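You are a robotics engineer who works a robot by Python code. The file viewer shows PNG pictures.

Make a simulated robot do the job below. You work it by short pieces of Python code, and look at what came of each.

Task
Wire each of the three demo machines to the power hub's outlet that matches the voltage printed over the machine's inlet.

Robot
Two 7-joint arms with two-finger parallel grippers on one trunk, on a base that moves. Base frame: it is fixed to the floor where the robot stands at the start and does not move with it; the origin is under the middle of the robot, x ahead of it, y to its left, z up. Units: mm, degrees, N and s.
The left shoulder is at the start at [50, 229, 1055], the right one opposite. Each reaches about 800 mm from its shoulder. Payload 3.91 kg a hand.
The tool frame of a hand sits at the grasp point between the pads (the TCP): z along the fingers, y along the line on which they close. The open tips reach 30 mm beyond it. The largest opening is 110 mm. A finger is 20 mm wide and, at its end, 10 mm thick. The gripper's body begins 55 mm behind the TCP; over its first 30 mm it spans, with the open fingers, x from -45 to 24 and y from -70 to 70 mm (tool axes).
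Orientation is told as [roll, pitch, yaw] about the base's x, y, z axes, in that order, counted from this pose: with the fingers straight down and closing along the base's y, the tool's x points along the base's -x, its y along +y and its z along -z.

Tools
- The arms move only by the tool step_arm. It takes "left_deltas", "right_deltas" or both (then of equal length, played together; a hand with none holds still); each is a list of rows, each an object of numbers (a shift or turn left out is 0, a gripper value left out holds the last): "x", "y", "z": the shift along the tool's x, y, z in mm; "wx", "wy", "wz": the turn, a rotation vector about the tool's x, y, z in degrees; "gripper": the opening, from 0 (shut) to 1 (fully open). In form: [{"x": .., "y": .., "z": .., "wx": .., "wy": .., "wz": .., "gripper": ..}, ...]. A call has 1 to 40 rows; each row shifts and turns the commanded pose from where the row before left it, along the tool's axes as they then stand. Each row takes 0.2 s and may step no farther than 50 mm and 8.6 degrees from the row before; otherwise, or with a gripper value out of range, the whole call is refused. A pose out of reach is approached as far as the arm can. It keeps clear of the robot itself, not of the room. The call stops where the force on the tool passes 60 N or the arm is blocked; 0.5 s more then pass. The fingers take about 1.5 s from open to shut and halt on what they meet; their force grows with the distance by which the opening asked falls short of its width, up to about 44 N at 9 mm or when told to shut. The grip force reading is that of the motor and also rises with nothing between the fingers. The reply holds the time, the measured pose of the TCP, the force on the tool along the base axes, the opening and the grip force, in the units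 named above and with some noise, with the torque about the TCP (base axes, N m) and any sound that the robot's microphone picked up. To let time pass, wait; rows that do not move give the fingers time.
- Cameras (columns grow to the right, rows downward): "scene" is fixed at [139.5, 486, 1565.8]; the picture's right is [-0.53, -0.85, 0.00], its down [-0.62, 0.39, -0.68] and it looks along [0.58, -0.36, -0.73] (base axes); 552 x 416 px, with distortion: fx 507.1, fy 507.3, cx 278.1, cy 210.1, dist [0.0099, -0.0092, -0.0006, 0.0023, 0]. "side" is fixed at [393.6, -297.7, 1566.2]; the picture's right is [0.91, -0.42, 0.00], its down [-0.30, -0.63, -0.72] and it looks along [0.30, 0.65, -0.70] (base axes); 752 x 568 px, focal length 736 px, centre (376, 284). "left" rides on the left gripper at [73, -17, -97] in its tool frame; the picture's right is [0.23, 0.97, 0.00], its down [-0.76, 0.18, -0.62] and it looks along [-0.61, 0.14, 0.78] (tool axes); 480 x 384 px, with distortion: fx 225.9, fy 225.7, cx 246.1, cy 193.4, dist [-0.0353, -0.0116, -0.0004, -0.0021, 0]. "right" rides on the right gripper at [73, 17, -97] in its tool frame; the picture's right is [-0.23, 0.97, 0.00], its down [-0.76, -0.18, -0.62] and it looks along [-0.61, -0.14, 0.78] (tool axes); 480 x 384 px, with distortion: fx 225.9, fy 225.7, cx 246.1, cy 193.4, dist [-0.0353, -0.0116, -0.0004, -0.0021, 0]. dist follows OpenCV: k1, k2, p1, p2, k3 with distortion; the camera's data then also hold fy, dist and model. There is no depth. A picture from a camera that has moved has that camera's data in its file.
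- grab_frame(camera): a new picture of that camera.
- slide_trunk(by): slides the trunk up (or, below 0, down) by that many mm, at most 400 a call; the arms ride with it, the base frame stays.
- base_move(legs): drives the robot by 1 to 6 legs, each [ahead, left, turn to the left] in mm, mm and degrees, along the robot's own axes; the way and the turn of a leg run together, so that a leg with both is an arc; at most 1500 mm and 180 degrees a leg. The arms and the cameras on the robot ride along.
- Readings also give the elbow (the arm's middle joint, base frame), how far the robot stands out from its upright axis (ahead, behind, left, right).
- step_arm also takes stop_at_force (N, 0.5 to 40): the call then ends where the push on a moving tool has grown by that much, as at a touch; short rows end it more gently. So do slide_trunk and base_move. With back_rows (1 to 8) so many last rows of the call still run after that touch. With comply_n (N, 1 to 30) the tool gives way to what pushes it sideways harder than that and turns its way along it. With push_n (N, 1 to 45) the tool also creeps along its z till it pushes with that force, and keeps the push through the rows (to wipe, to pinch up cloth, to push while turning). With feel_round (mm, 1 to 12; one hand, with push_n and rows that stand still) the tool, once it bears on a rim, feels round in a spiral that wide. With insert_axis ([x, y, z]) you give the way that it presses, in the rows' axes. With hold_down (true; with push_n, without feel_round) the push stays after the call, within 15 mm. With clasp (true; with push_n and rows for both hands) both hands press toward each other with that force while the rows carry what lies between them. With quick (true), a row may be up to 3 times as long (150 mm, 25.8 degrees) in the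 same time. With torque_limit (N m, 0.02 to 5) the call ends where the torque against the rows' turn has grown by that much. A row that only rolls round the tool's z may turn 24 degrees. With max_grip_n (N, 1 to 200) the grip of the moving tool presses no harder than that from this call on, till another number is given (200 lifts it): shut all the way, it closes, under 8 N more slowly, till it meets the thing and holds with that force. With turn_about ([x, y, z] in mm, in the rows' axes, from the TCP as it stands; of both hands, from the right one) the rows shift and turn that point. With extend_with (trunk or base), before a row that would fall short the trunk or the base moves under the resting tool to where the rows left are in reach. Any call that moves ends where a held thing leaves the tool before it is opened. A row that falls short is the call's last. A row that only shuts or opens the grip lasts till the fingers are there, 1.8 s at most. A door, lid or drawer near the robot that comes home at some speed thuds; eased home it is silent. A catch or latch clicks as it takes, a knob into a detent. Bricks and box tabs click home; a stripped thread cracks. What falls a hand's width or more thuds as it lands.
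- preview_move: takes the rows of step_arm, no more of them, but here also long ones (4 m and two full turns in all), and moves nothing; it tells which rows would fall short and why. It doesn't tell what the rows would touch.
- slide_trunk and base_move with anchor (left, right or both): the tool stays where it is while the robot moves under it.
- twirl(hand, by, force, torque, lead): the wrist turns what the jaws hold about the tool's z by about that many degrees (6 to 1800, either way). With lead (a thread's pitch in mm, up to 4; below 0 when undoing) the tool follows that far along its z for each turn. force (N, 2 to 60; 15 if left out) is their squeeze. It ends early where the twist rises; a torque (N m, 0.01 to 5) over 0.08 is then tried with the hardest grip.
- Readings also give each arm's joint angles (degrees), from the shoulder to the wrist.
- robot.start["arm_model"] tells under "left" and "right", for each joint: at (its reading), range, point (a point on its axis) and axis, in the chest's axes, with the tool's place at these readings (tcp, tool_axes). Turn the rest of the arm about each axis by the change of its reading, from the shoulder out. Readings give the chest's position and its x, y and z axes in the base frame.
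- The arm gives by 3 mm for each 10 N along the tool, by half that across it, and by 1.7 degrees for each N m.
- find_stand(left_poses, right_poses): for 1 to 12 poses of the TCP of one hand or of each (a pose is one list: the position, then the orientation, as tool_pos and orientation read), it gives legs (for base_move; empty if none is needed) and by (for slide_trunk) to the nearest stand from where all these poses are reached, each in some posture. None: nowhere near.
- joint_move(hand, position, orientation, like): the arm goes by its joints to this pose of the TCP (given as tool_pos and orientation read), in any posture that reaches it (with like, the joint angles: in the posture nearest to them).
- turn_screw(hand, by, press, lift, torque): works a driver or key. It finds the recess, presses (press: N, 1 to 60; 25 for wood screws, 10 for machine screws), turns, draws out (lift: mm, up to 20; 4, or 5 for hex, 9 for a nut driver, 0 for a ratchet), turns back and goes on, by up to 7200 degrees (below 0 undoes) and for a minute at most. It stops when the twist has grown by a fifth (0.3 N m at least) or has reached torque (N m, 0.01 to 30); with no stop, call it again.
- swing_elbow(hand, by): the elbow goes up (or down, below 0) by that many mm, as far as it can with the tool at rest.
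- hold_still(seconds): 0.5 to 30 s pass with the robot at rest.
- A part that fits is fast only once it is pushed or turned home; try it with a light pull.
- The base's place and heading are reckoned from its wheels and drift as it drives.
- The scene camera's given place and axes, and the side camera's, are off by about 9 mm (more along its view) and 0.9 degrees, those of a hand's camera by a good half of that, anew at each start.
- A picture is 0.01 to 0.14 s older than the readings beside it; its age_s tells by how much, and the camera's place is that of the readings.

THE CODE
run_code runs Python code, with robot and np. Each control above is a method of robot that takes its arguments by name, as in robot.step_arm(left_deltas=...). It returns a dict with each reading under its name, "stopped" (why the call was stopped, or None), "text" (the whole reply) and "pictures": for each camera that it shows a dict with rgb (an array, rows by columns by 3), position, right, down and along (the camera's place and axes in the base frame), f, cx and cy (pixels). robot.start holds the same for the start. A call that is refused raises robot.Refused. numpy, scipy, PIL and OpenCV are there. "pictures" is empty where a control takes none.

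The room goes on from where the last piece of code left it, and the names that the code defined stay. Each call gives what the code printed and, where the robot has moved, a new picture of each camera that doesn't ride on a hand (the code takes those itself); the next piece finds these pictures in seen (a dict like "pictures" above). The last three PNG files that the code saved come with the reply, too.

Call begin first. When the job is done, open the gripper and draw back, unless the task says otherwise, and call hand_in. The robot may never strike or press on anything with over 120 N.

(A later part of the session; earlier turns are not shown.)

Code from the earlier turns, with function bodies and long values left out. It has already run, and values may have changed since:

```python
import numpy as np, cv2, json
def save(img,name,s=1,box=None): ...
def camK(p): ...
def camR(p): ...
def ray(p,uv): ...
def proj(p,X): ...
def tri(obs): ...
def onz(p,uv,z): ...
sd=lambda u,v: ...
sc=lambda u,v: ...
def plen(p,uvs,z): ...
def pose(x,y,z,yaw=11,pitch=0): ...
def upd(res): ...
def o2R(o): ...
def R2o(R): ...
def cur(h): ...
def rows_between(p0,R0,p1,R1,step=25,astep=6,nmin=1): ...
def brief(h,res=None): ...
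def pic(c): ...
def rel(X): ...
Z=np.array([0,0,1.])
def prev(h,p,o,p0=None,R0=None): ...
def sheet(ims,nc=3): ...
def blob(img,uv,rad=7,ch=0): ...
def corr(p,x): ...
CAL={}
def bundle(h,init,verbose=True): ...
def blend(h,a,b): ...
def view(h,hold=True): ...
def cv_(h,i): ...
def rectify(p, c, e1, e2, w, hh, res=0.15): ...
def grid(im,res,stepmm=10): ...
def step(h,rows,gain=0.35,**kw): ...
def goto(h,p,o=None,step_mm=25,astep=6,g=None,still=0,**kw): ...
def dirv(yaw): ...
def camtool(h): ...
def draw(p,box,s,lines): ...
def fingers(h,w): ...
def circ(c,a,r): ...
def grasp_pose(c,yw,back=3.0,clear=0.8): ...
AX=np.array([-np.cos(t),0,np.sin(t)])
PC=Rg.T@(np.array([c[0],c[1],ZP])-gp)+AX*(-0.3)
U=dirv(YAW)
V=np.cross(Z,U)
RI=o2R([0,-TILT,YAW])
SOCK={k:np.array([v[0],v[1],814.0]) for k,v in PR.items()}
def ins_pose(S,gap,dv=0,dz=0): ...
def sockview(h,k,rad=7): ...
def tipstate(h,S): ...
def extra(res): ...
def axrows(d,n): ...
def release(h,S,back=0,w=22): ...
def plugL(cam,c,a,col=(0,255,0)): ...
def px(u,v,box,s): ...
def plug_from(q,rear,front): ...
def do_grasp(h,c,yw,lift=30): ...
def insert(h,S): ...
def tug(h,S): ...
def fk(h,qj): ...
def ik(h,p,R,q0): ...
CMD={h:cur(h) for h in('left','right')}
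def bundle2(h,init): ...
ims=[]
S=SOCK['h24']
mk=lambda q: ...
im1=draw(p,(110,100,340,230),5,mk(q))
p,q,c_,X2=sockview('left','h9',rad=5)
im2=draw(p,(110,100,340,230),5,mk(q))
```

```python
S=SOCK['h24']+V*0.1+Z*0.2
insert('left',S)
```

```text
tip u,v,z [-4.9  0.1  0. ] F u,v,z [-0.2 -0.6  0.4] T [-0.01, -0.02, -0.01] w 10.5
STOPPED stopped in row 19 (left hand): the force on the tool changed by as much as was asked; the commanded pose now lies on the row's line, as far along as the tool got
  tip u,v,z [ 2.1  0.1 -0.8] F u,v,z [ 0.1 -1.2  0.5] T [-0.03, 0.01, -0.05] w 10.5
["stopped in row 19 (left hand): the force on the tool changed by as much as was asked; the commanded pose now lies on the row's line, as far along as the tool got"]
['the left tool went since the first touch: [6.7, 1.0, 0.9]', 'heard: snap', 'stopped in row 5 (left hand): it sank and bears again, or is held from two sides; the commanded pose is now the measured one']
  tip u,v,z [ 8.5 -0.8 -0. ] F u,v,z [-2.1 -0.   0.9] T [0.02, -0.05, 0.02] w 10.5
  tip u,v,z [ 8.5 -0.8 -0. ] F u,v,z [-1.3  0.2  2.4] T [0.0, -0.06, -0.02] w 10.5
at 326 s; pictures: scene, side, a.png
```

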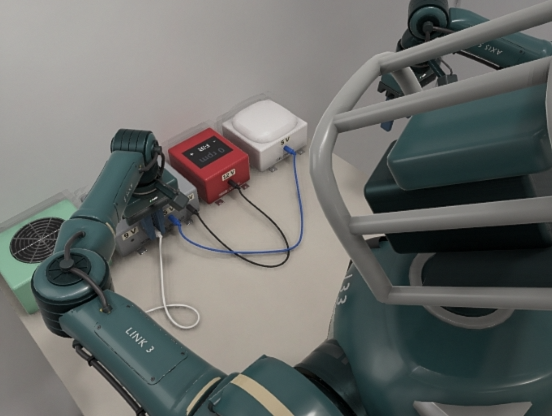

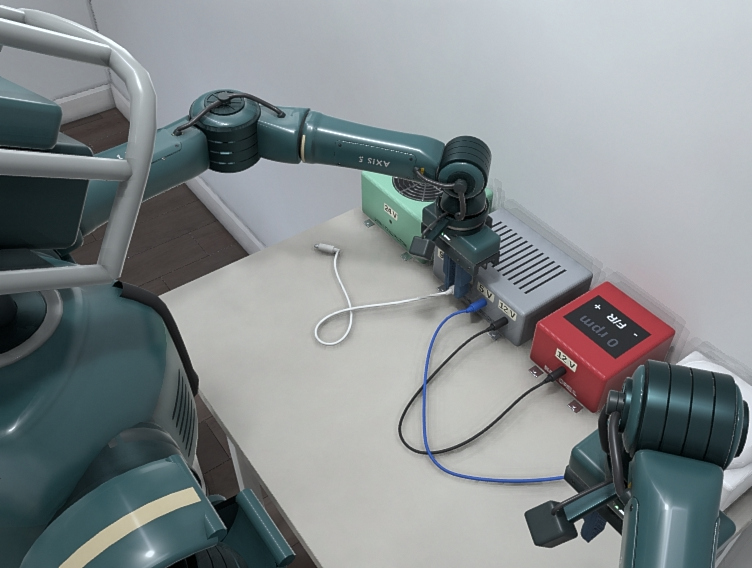

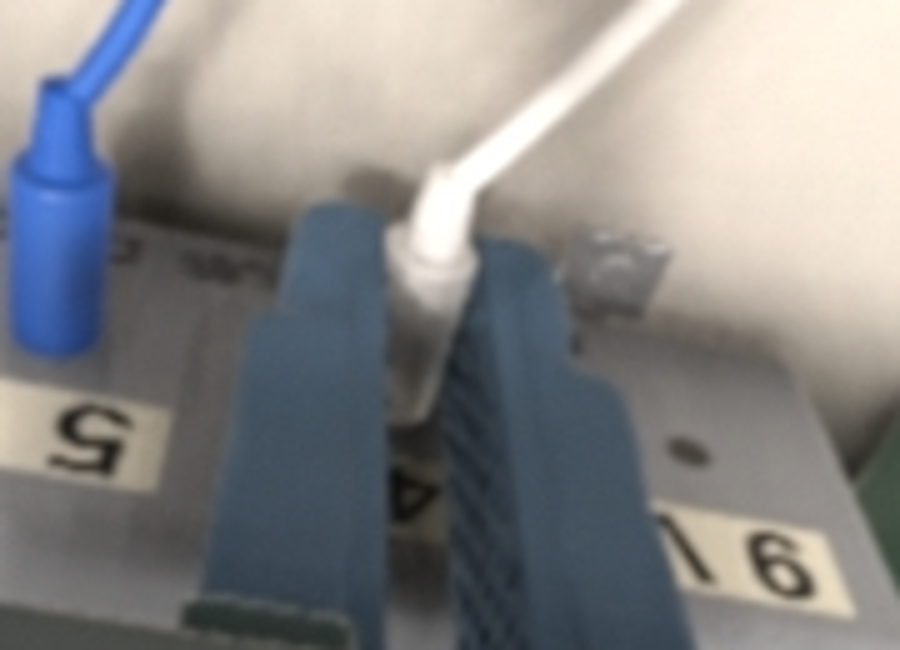

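```python
b=tug('left',S)
release('left',S,b)
goto('left',CMD['left'][0]+Z*12-U*10,step_mm=8,still=2)
goto('left',CMD['left'][0]+Z*5-U*5,step_mm=8,still=2,g=50/110)
p=view('left');q=corr(p,CAL['left'])
save(draw(p,(100,60,380,220),4,plugL(q,S-U*11,U)),'a.png')
Sd=pic('side');save(Sd['rgb'][200:360,280:480],'c.png',4)
e=[onz(Sd,uv,780.3) for uv in[(334,250),(318,246)]];print(e,np.degrees(np.arctan2(*(e[1]-e[0])[[1,0]])))
c0=(e[0]+e[1])/2
goto('left',[730,440,910],[0,-5,50])
goto('left',[c0[0]+14,c0[1]-14,870],[0,-5,135],still=2);brief('left')
p=view('left');q=corr(p,CAL['left']);box=(150,40,350,220)
save(draw(p,box,5,[]),'b.png')
```

```text
pull []
  tip u,v,z [ 8.4 -0.9 -0.1] F u,v,z [1.5 1.1 2.7] T [0.03, -0.14, 0.02] w 10.5
push []
  tip u,v,z [ 8.5 -0.9 -0.2] F u,v,z [-8.3  2.8  1.5] T [0.05, 0.14, 0.06] w 10.5
  tip u,v,z [ 8.5 -0.9 -0. ] F u,v,z [-1.9  2.4 -0.2] T [0.09, 0.02, 0.05] w 10.5
[]
  tip u,v,z [11.2 -0.4  0.4] F u,v,z [-0.   0.5  0. ] T [0.0, 0.0, 0.02] w 22.2
[]
[array([706.21, 532.11, 780.3 ]), array([686.55, 551.99, 780.3 ])] 134.68363882850875
left t 341.8 pos [710.7, 527.5, 868.8] ori [-0.1, -4.7, 134.9] F [-0.3, -0.5, 1.1] T [0.02, 0.0, -0.03] w 50.4 gf 0.1 stop None
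at 342 s; pictures: scene, side, a.png, c.png, b.png
```

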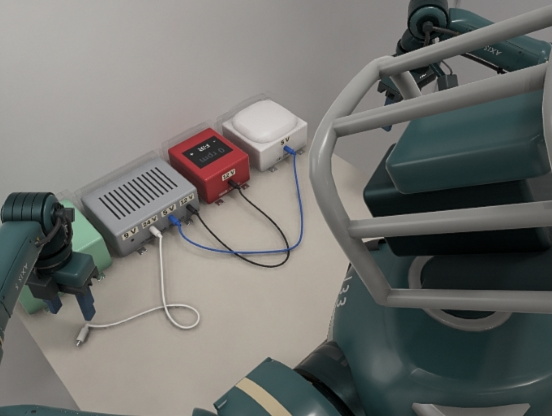

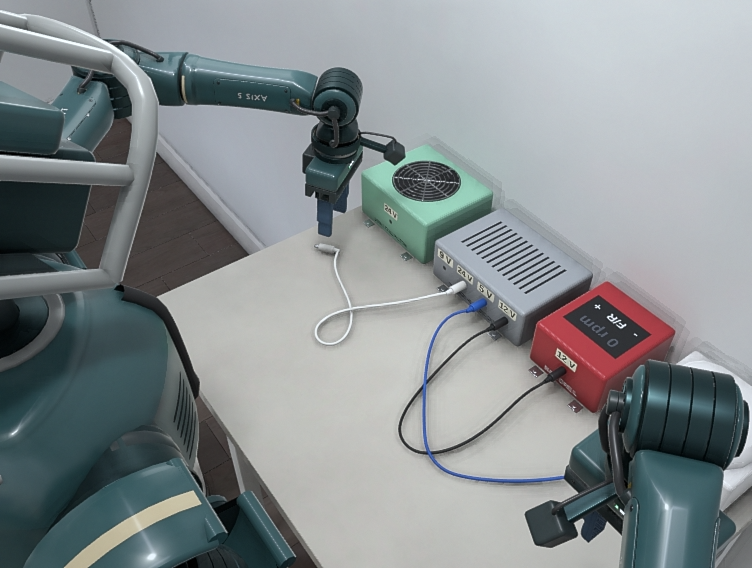

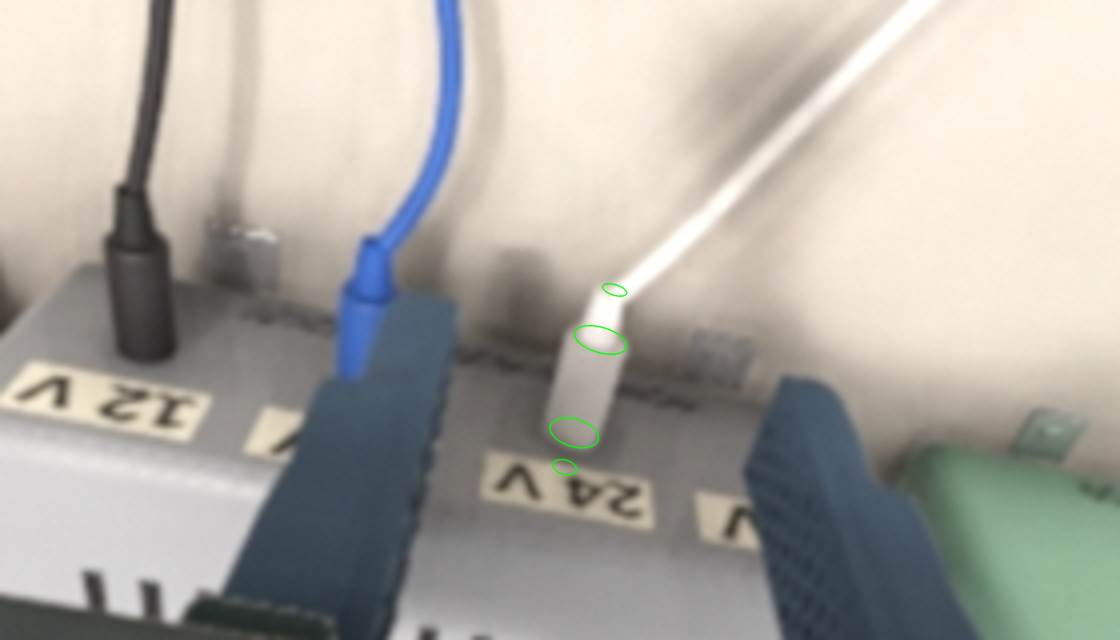

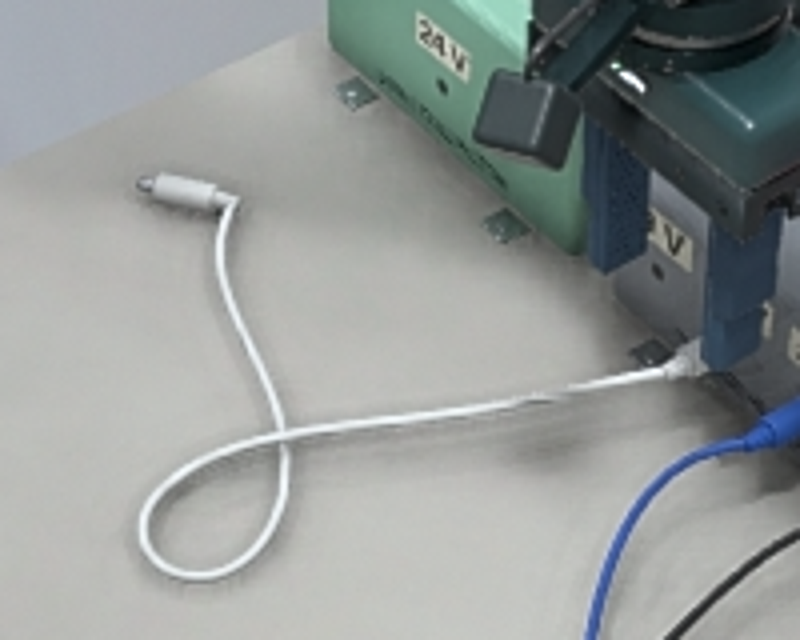

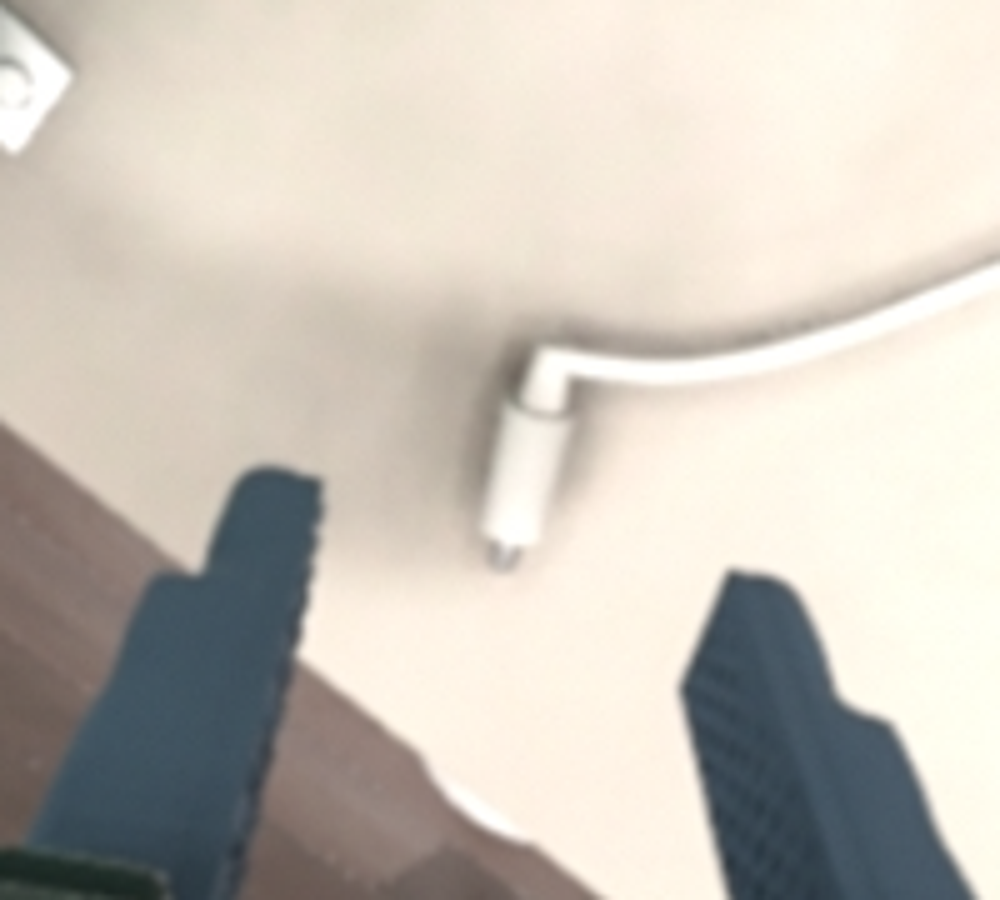

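```python
c,yw=plug_from(q,px(539,404,box,5),px(510,528,box,5))
c=c-dirv(yw)*1.0
gp,go=grasp_pose(c,yw);print(gp)
goto('left',gp+Z*30,go,g=22/110,step_mm=10)
goto('left',gp+Z*14,go,still=2,step_mm=8);brief('left')
p=view('left');q=corr(p,CAL['left']);save(draw(p,(190,80,320,200),7,fingers('left',p['w'])+plugL(q,c,dirv(yw))),'a.png')
```

```text
len 23.95766985131746 c [698.53 535.05 784.8 ] yaw 137.51513684171087
[702.8  531.14 810.96]
left t 344.5 pos [702.8, 532.0, 824.6] ori [0.1, -4.6, 137.2] F [0.2, 0.8, 0.7] T [0.02, 0.0, 0.01] w 22.1 gf 0.2 stop None
at 345 s; pictures: scene, side, a.png
```

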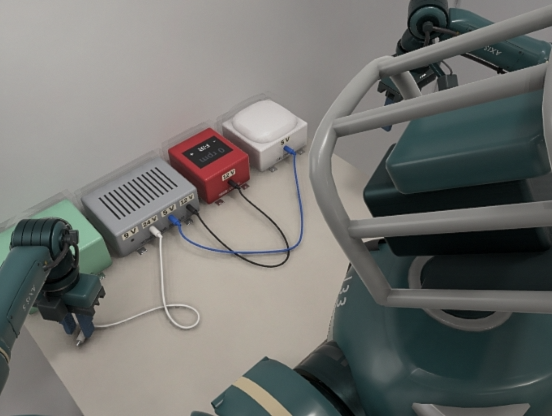

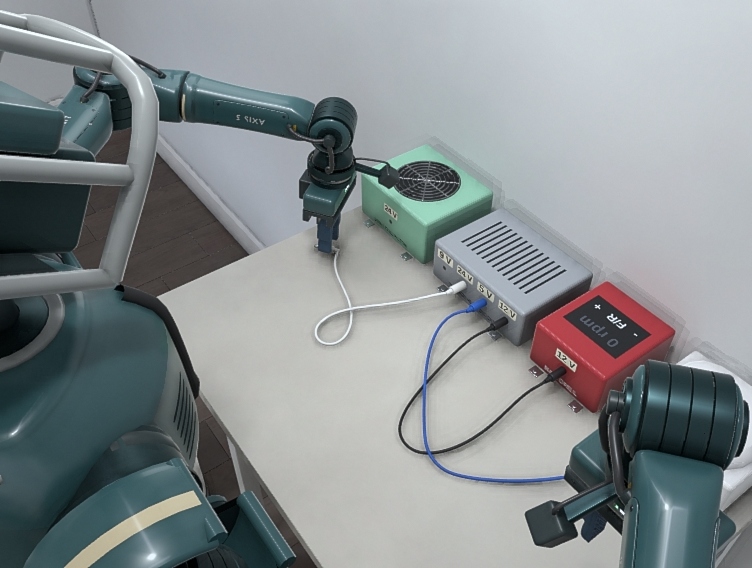

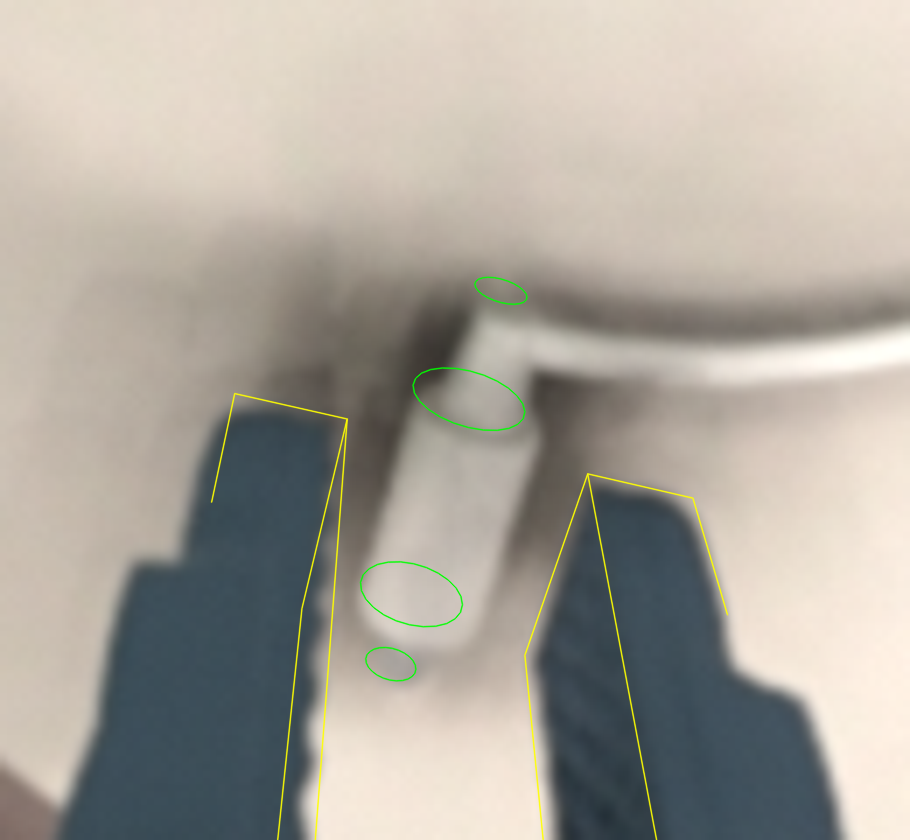

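```python
c=c+dirv(yw)*1.2+np.cross(Z,dirv(yw))*1.2
do_grasp('left',c,yw-0.5,lift=32)
```

```text
left t 348.1 pos [701.3, 530.2, 811.3] ori [-0.2, -5.4, 137.3] F [-1.0, -0.3, -0.5] T [0.0, 0.03, 0.01] w 22.1 gf 0.0 stop None
left t 349.8 pos [701.3, 530.2, 811.4] ori [-0.2, -5.4, 137.3] F [-0.2, -0.5, -1.1] T [-0.01, 0.0, -0.05] w 10.6 gf 44.1 stop None
left t 351.5 pos [702.4, 531.1, 844.3] ori [-0.2, -5.3, 137.3] F [0.3, 0.0, -0.2] T [-0.01, 0.03, -0.01] w 10.6 gf 44.3 stop None
at 352 s; pictures: scene, side, a.png
```

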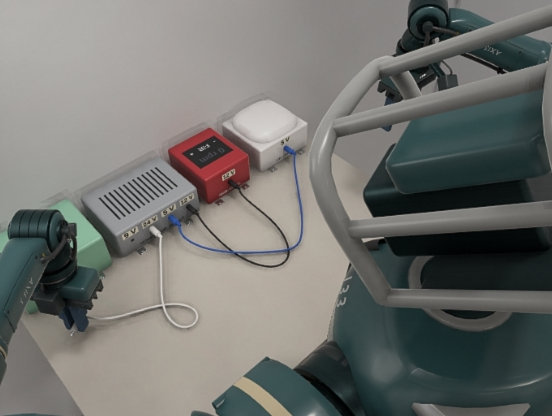

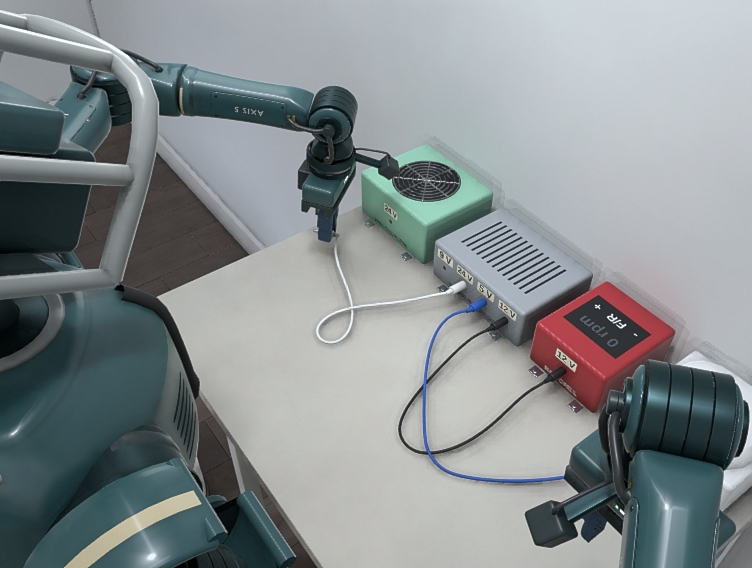

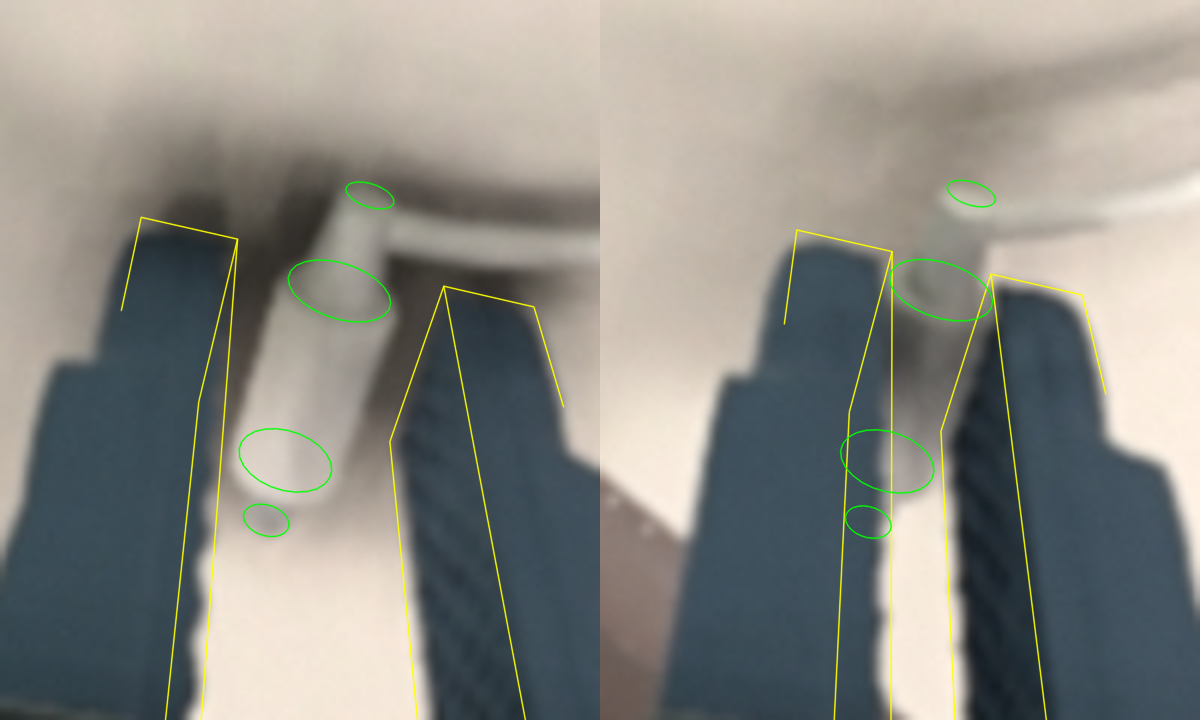

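```python
TIP=PC+AX*21.6+np.array([0,0,0.0])
S=SOCK['g24']
res=goto('left',[715,515,850],RI,step_mm=7,astep=4,stop_at_force=3);brief('left')
res=goto('left',ins_pose(S,11,-10,0),RI,step_mm=6,still=2,stop_at_force=3);brief('left')
p,q,c_,X1=sockview('left','g24',rad=5)
save(draw(p,(140,20,340,230),4,[(q,circ(S,U,3),(255,0,0))]+plugL(camtool('left'),PC,AX)),'a.png');tipstate('left',S)
```

```text
left t 358.9 pos [715.2, 515.2, 848.8] ori [0.2, -5.0, 10.5] F [0.1, 0.0, 0.3] T [0.02, 0.01, 0.05] w 10.6 gf 43.6 stop None
left t 361.8 pos [767.8, 500.8, 840.5] ori [0.2, -5.0, 10.5] F [-0.2, 0.1, -0.4] T [-0.04, 0.02, 0.03] w 10.6 gf 43.6 stop None
socket pred [253.16 202.18] seen [252.78 202.64] 58 dV,dZ -0.30862962267869665 0.5623312629209067
  tip u,v,z [-12.3 -10.2  -0.6] F u,v,z [-0.3  0.1  1.2] T [-0.02, -0.03, -0.01] w 10.6
at 362 s; pictures: scene, side, a.png
```

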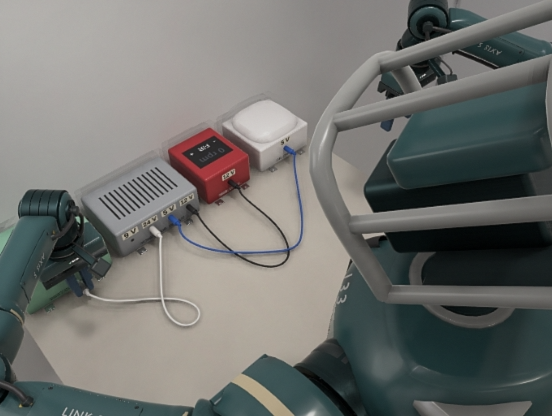

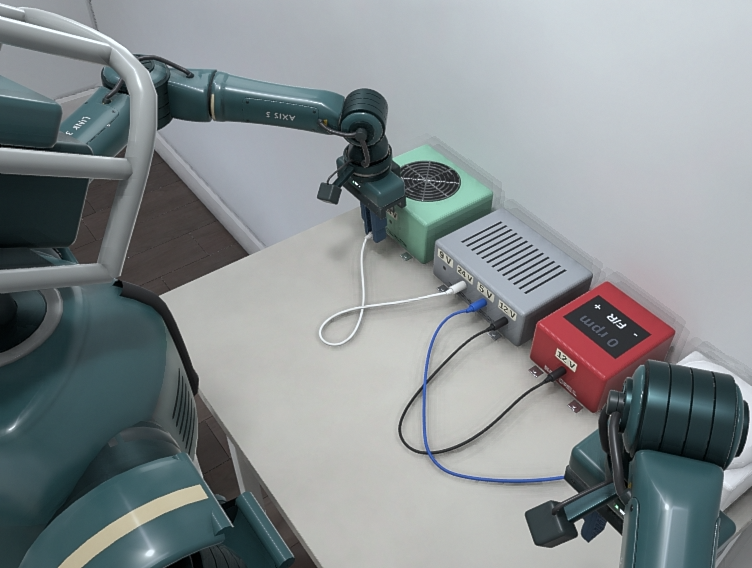

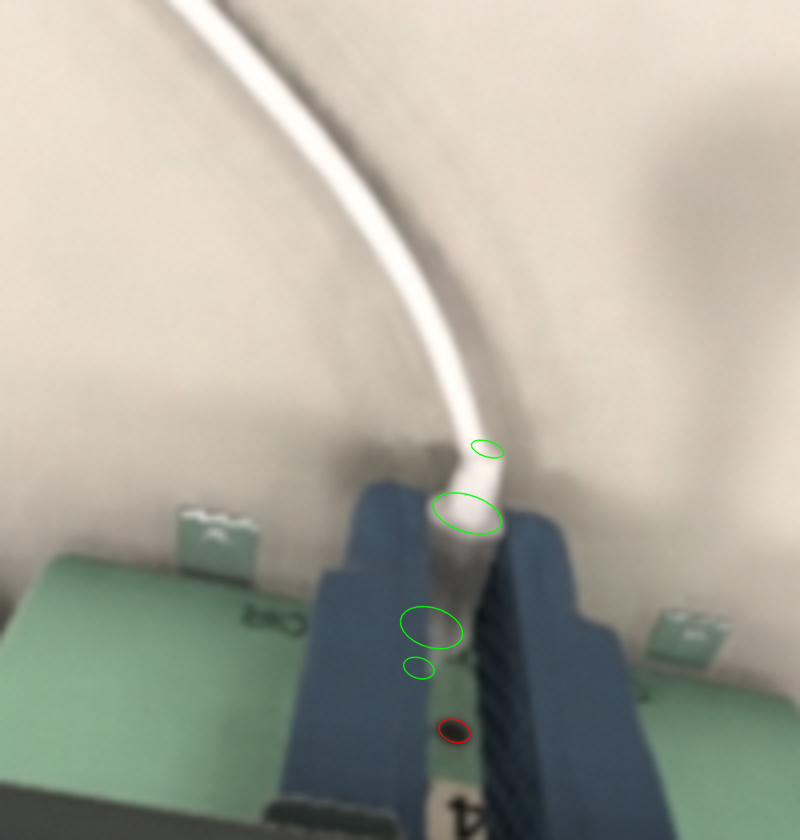

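```python
S=SOCK['g24']-V*0.2-Z*0.2
goto('left',ins_pose(S,8),RI,step_mm=5,still=1)
insert('left',S)
```

```text
tip u,v,z [-4.5 -0.4 -1. ] F u,v,z [-0.1  0.1  0.1] T [-0.01, -0.01, -0.02] w 10.6
STOPPED stopped in row 18 (left hand): the force on the tool changed by as much as was asked; the commanded pose now lies on the row's line, as far along as the tool got
  tip u,v,z [ 3.8 -0.6 -0.5] F u,v,z [1.2 0.2 0.2] T [-0.03, -0.01, -0.01] w 10.6
["stopped in row 18 (left hand): the force on the tool changed by as much as was asked; the commanded pose now lies on the row's line, as far along as the tool got"]
['the left tool went since the first touch: [6.9, 1.4, 1.1]', 'heard: snap', 'stopped in row 5 (left hand): it sank and bears again, or is held from two sides; the commanded pose is now the measured one']
  tip u,v,z [ 9.5 -0.5 -1.2] F u,v,z [-5.6  0.6  2. ] T [-0.01, 0.05, 0.01] w 10.6
  tip u,v,z [ 9.6 -0.4 -1.2] F u,v,z [-4.6  0.2  2.3] T [0.01, 0.05, 0.03] w 10.6
at 373 s; pictures: scene, side, a.png
```

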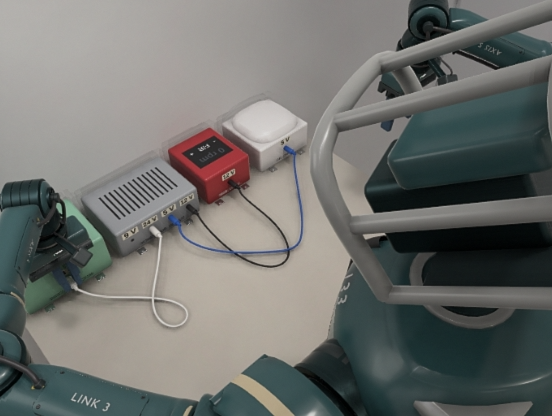

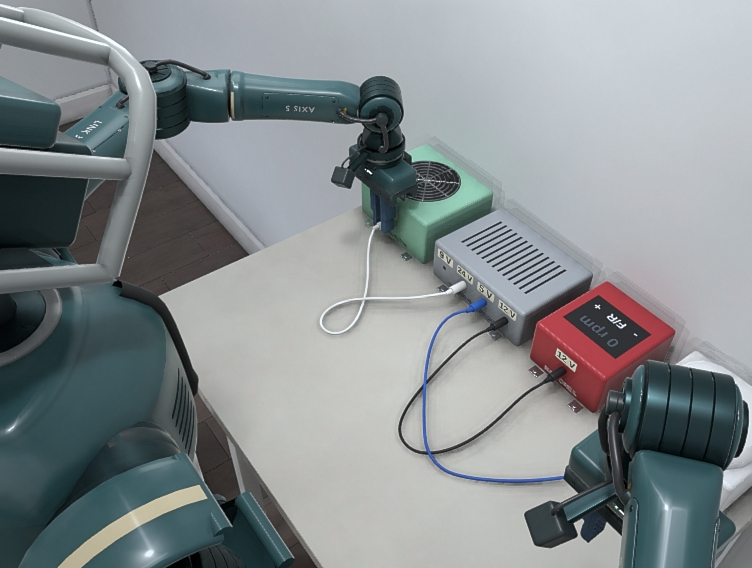

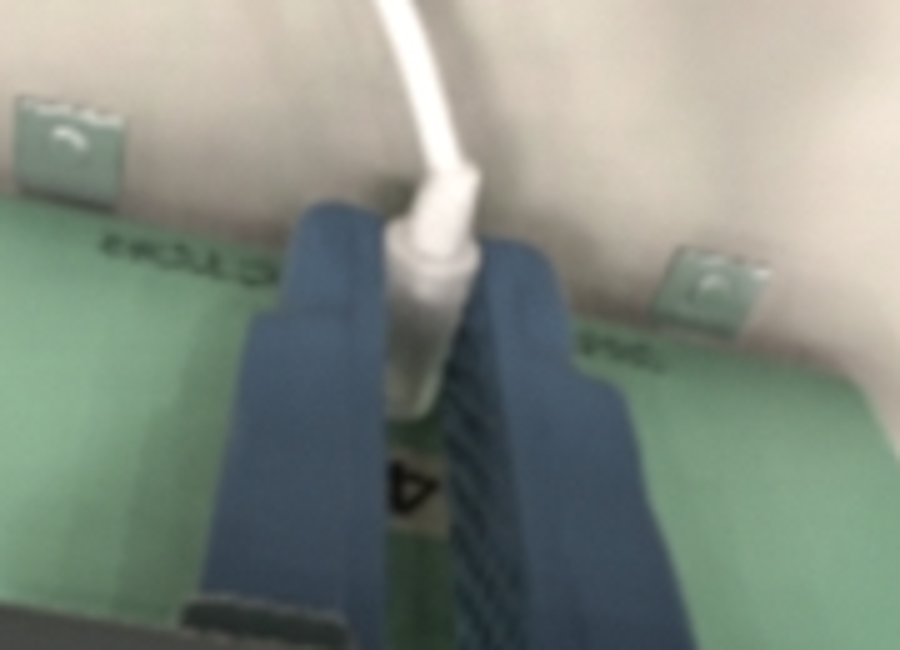

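```python
b=tug('left',S)
release('left',S,b)
goto('left',CMD['left'][0]+Z*50-U*15,step_mm=8)
ims=[]
goto('left',SOCK['g24']-U*60+Z*110+V*0,[0,0,100.5],g=40/110,step_mm=15)
def over(h,k,yaw,dv):
    tgt=SOCK[k]-U*22+V*dv+Z*105
    t=prev(h,tgt,[0,0,yaw])
    if 'every row' not in t: print(k,t);return None
    goto(h,tgt,[0,0,yaw],step_mm=15,still=2);p=view(h);return p,corr(p,CAL[h])
out=[]
for k,kk in(('g24',['g24']),('h5',['h24','h5','h12'])):
    r_=over('left',k,100.5,20)
    if r_:
        for k2 in kk: out.append((k2,r_))
goto('left',SOCK['h24']-U*100+Z*160,[0,0,70])
goto('left',[600,520,1020],[0,0,20],g=1.0)
goto('right',SOCK['w5']-U*110+Z*140,[0,0,-79.5],g=40/110)
for k in('w5','r12'):
    r_=over('right',k,-79.5,-20)
    if r_: out.append((k,r_))
goto('right',SOCK['r12']-U*110+Z*160,[0,0,-60])
goto('right',[640,-160,1020],[0,0,0],g=1.0)
ims=[]
for k,(p,q) in out:
    im=rectify(q,SOCK[k]-U*15,-V,-U,44,60,0.125);cv2.putText(im,k,(5,25),0,0.8,(255,0,0),2);ims.append(im)
save(sheet(ims),'a.png')
upd(robot.hold_still(seconds=2));brief('left');brief('right')
save(pic('side')['rgb'],'b.png',2.5,(290,120,752,540))
```

```text
pull []
  tip u,v,z [ 9.5 -0.5 -1.1] F u,v,z [3.6 0.6 1.5] T [0.04, -0.13, 0.05] w 10.6
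push []
  tip u,v,z [ 9.5 -0.3 -1.3] F u,v,z [-3.4  0.   2.6] T [0.0, 0.04, 0.03] w 10.6
  tip u,v,z [ 9.5 -0.3 -1.3] F u,v,z [-4.2  0.7  2.9] T [0.0, 0.02, 0.0] w 10.6
[]
  tip u,v,z [ 9.5 -0.4 -1.2] F u,v,z [0.8 0.1 0.5] T [0.0, 0.0, 0.01] w 21.4
[]
left t 412.4 pos [599.7, 519.0, 1020.0] ori [0.2, 0.1, 19.9] F [-0.3, -0.7, -0.8] T [-0.02, 0.01, 0.01] w 109.9 gf 0.2 stop None
right t 412.4 pos [640.0, -161.4, 1023.6] ori [0.0, 0.1, 0.1] F [-0.1, -0.1, 0.2] T [-0.06, 0.01, 0.0] w 109.7 gf 0.0 stop None
at 412 s; pictures: scene, side, a.png, b.png
```

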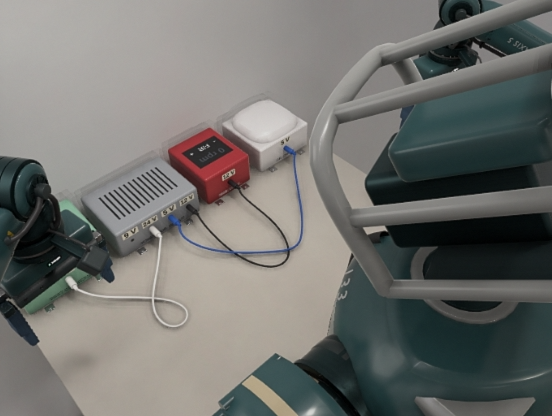

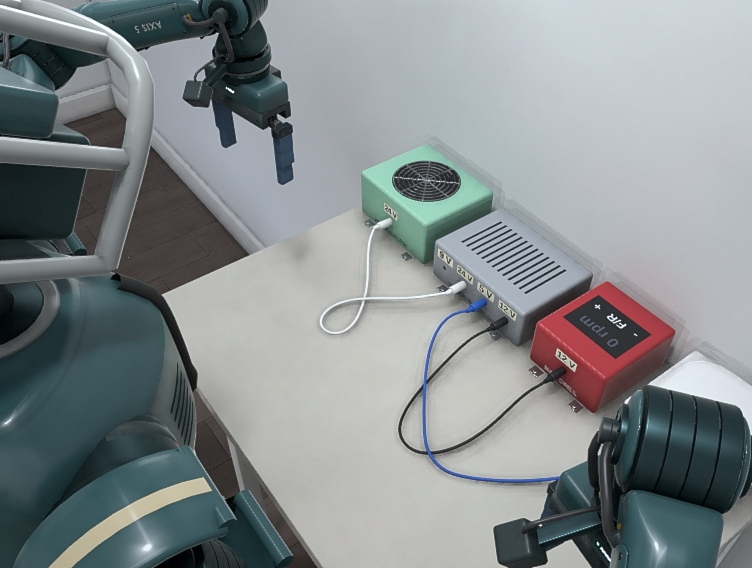

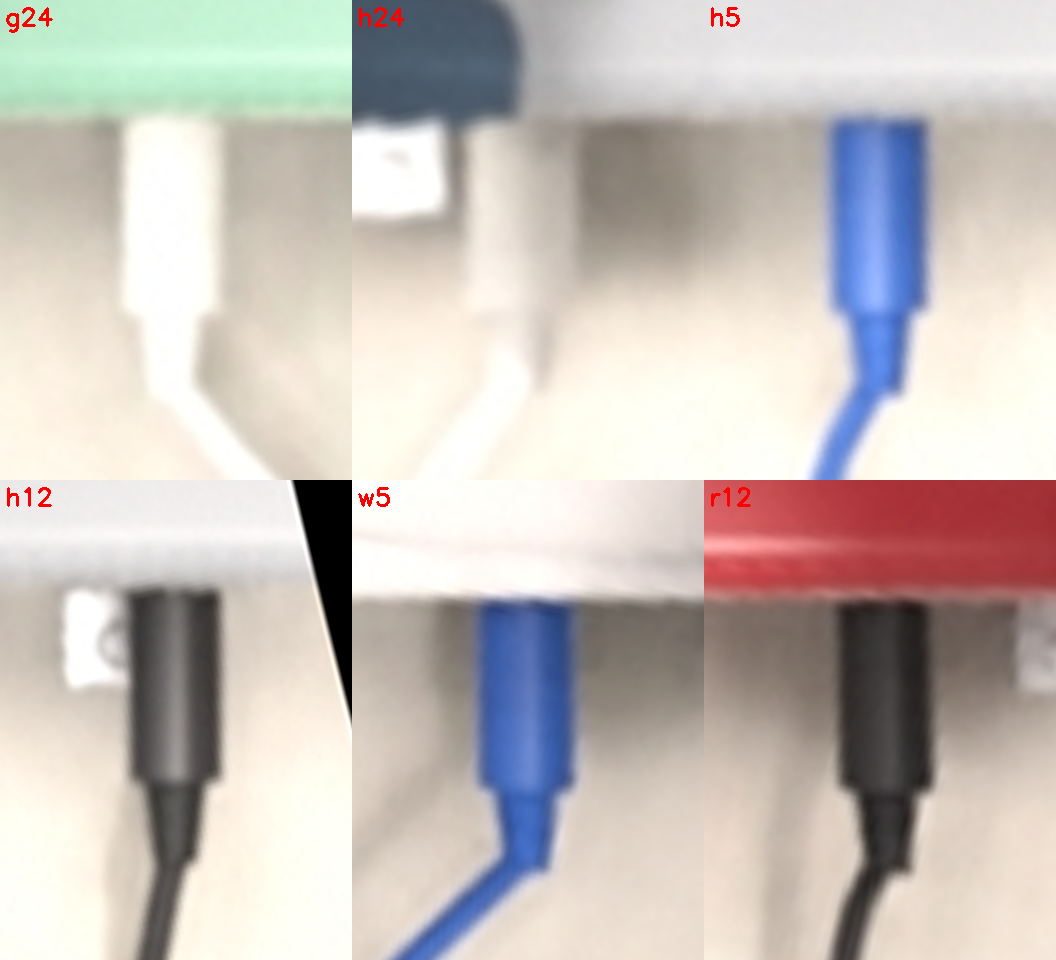

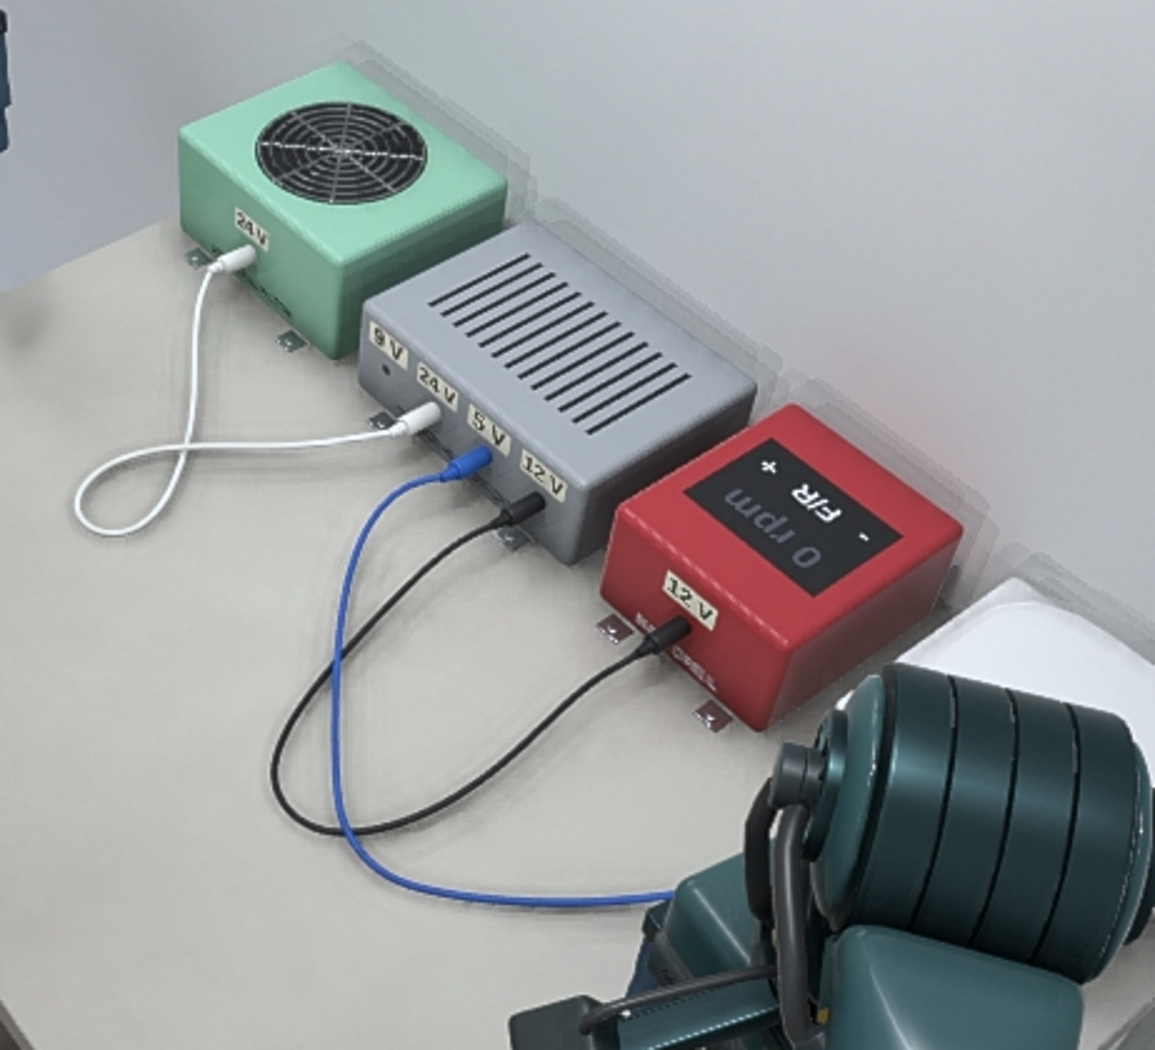

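Request:
hand_in()

```text
Handed in.
```

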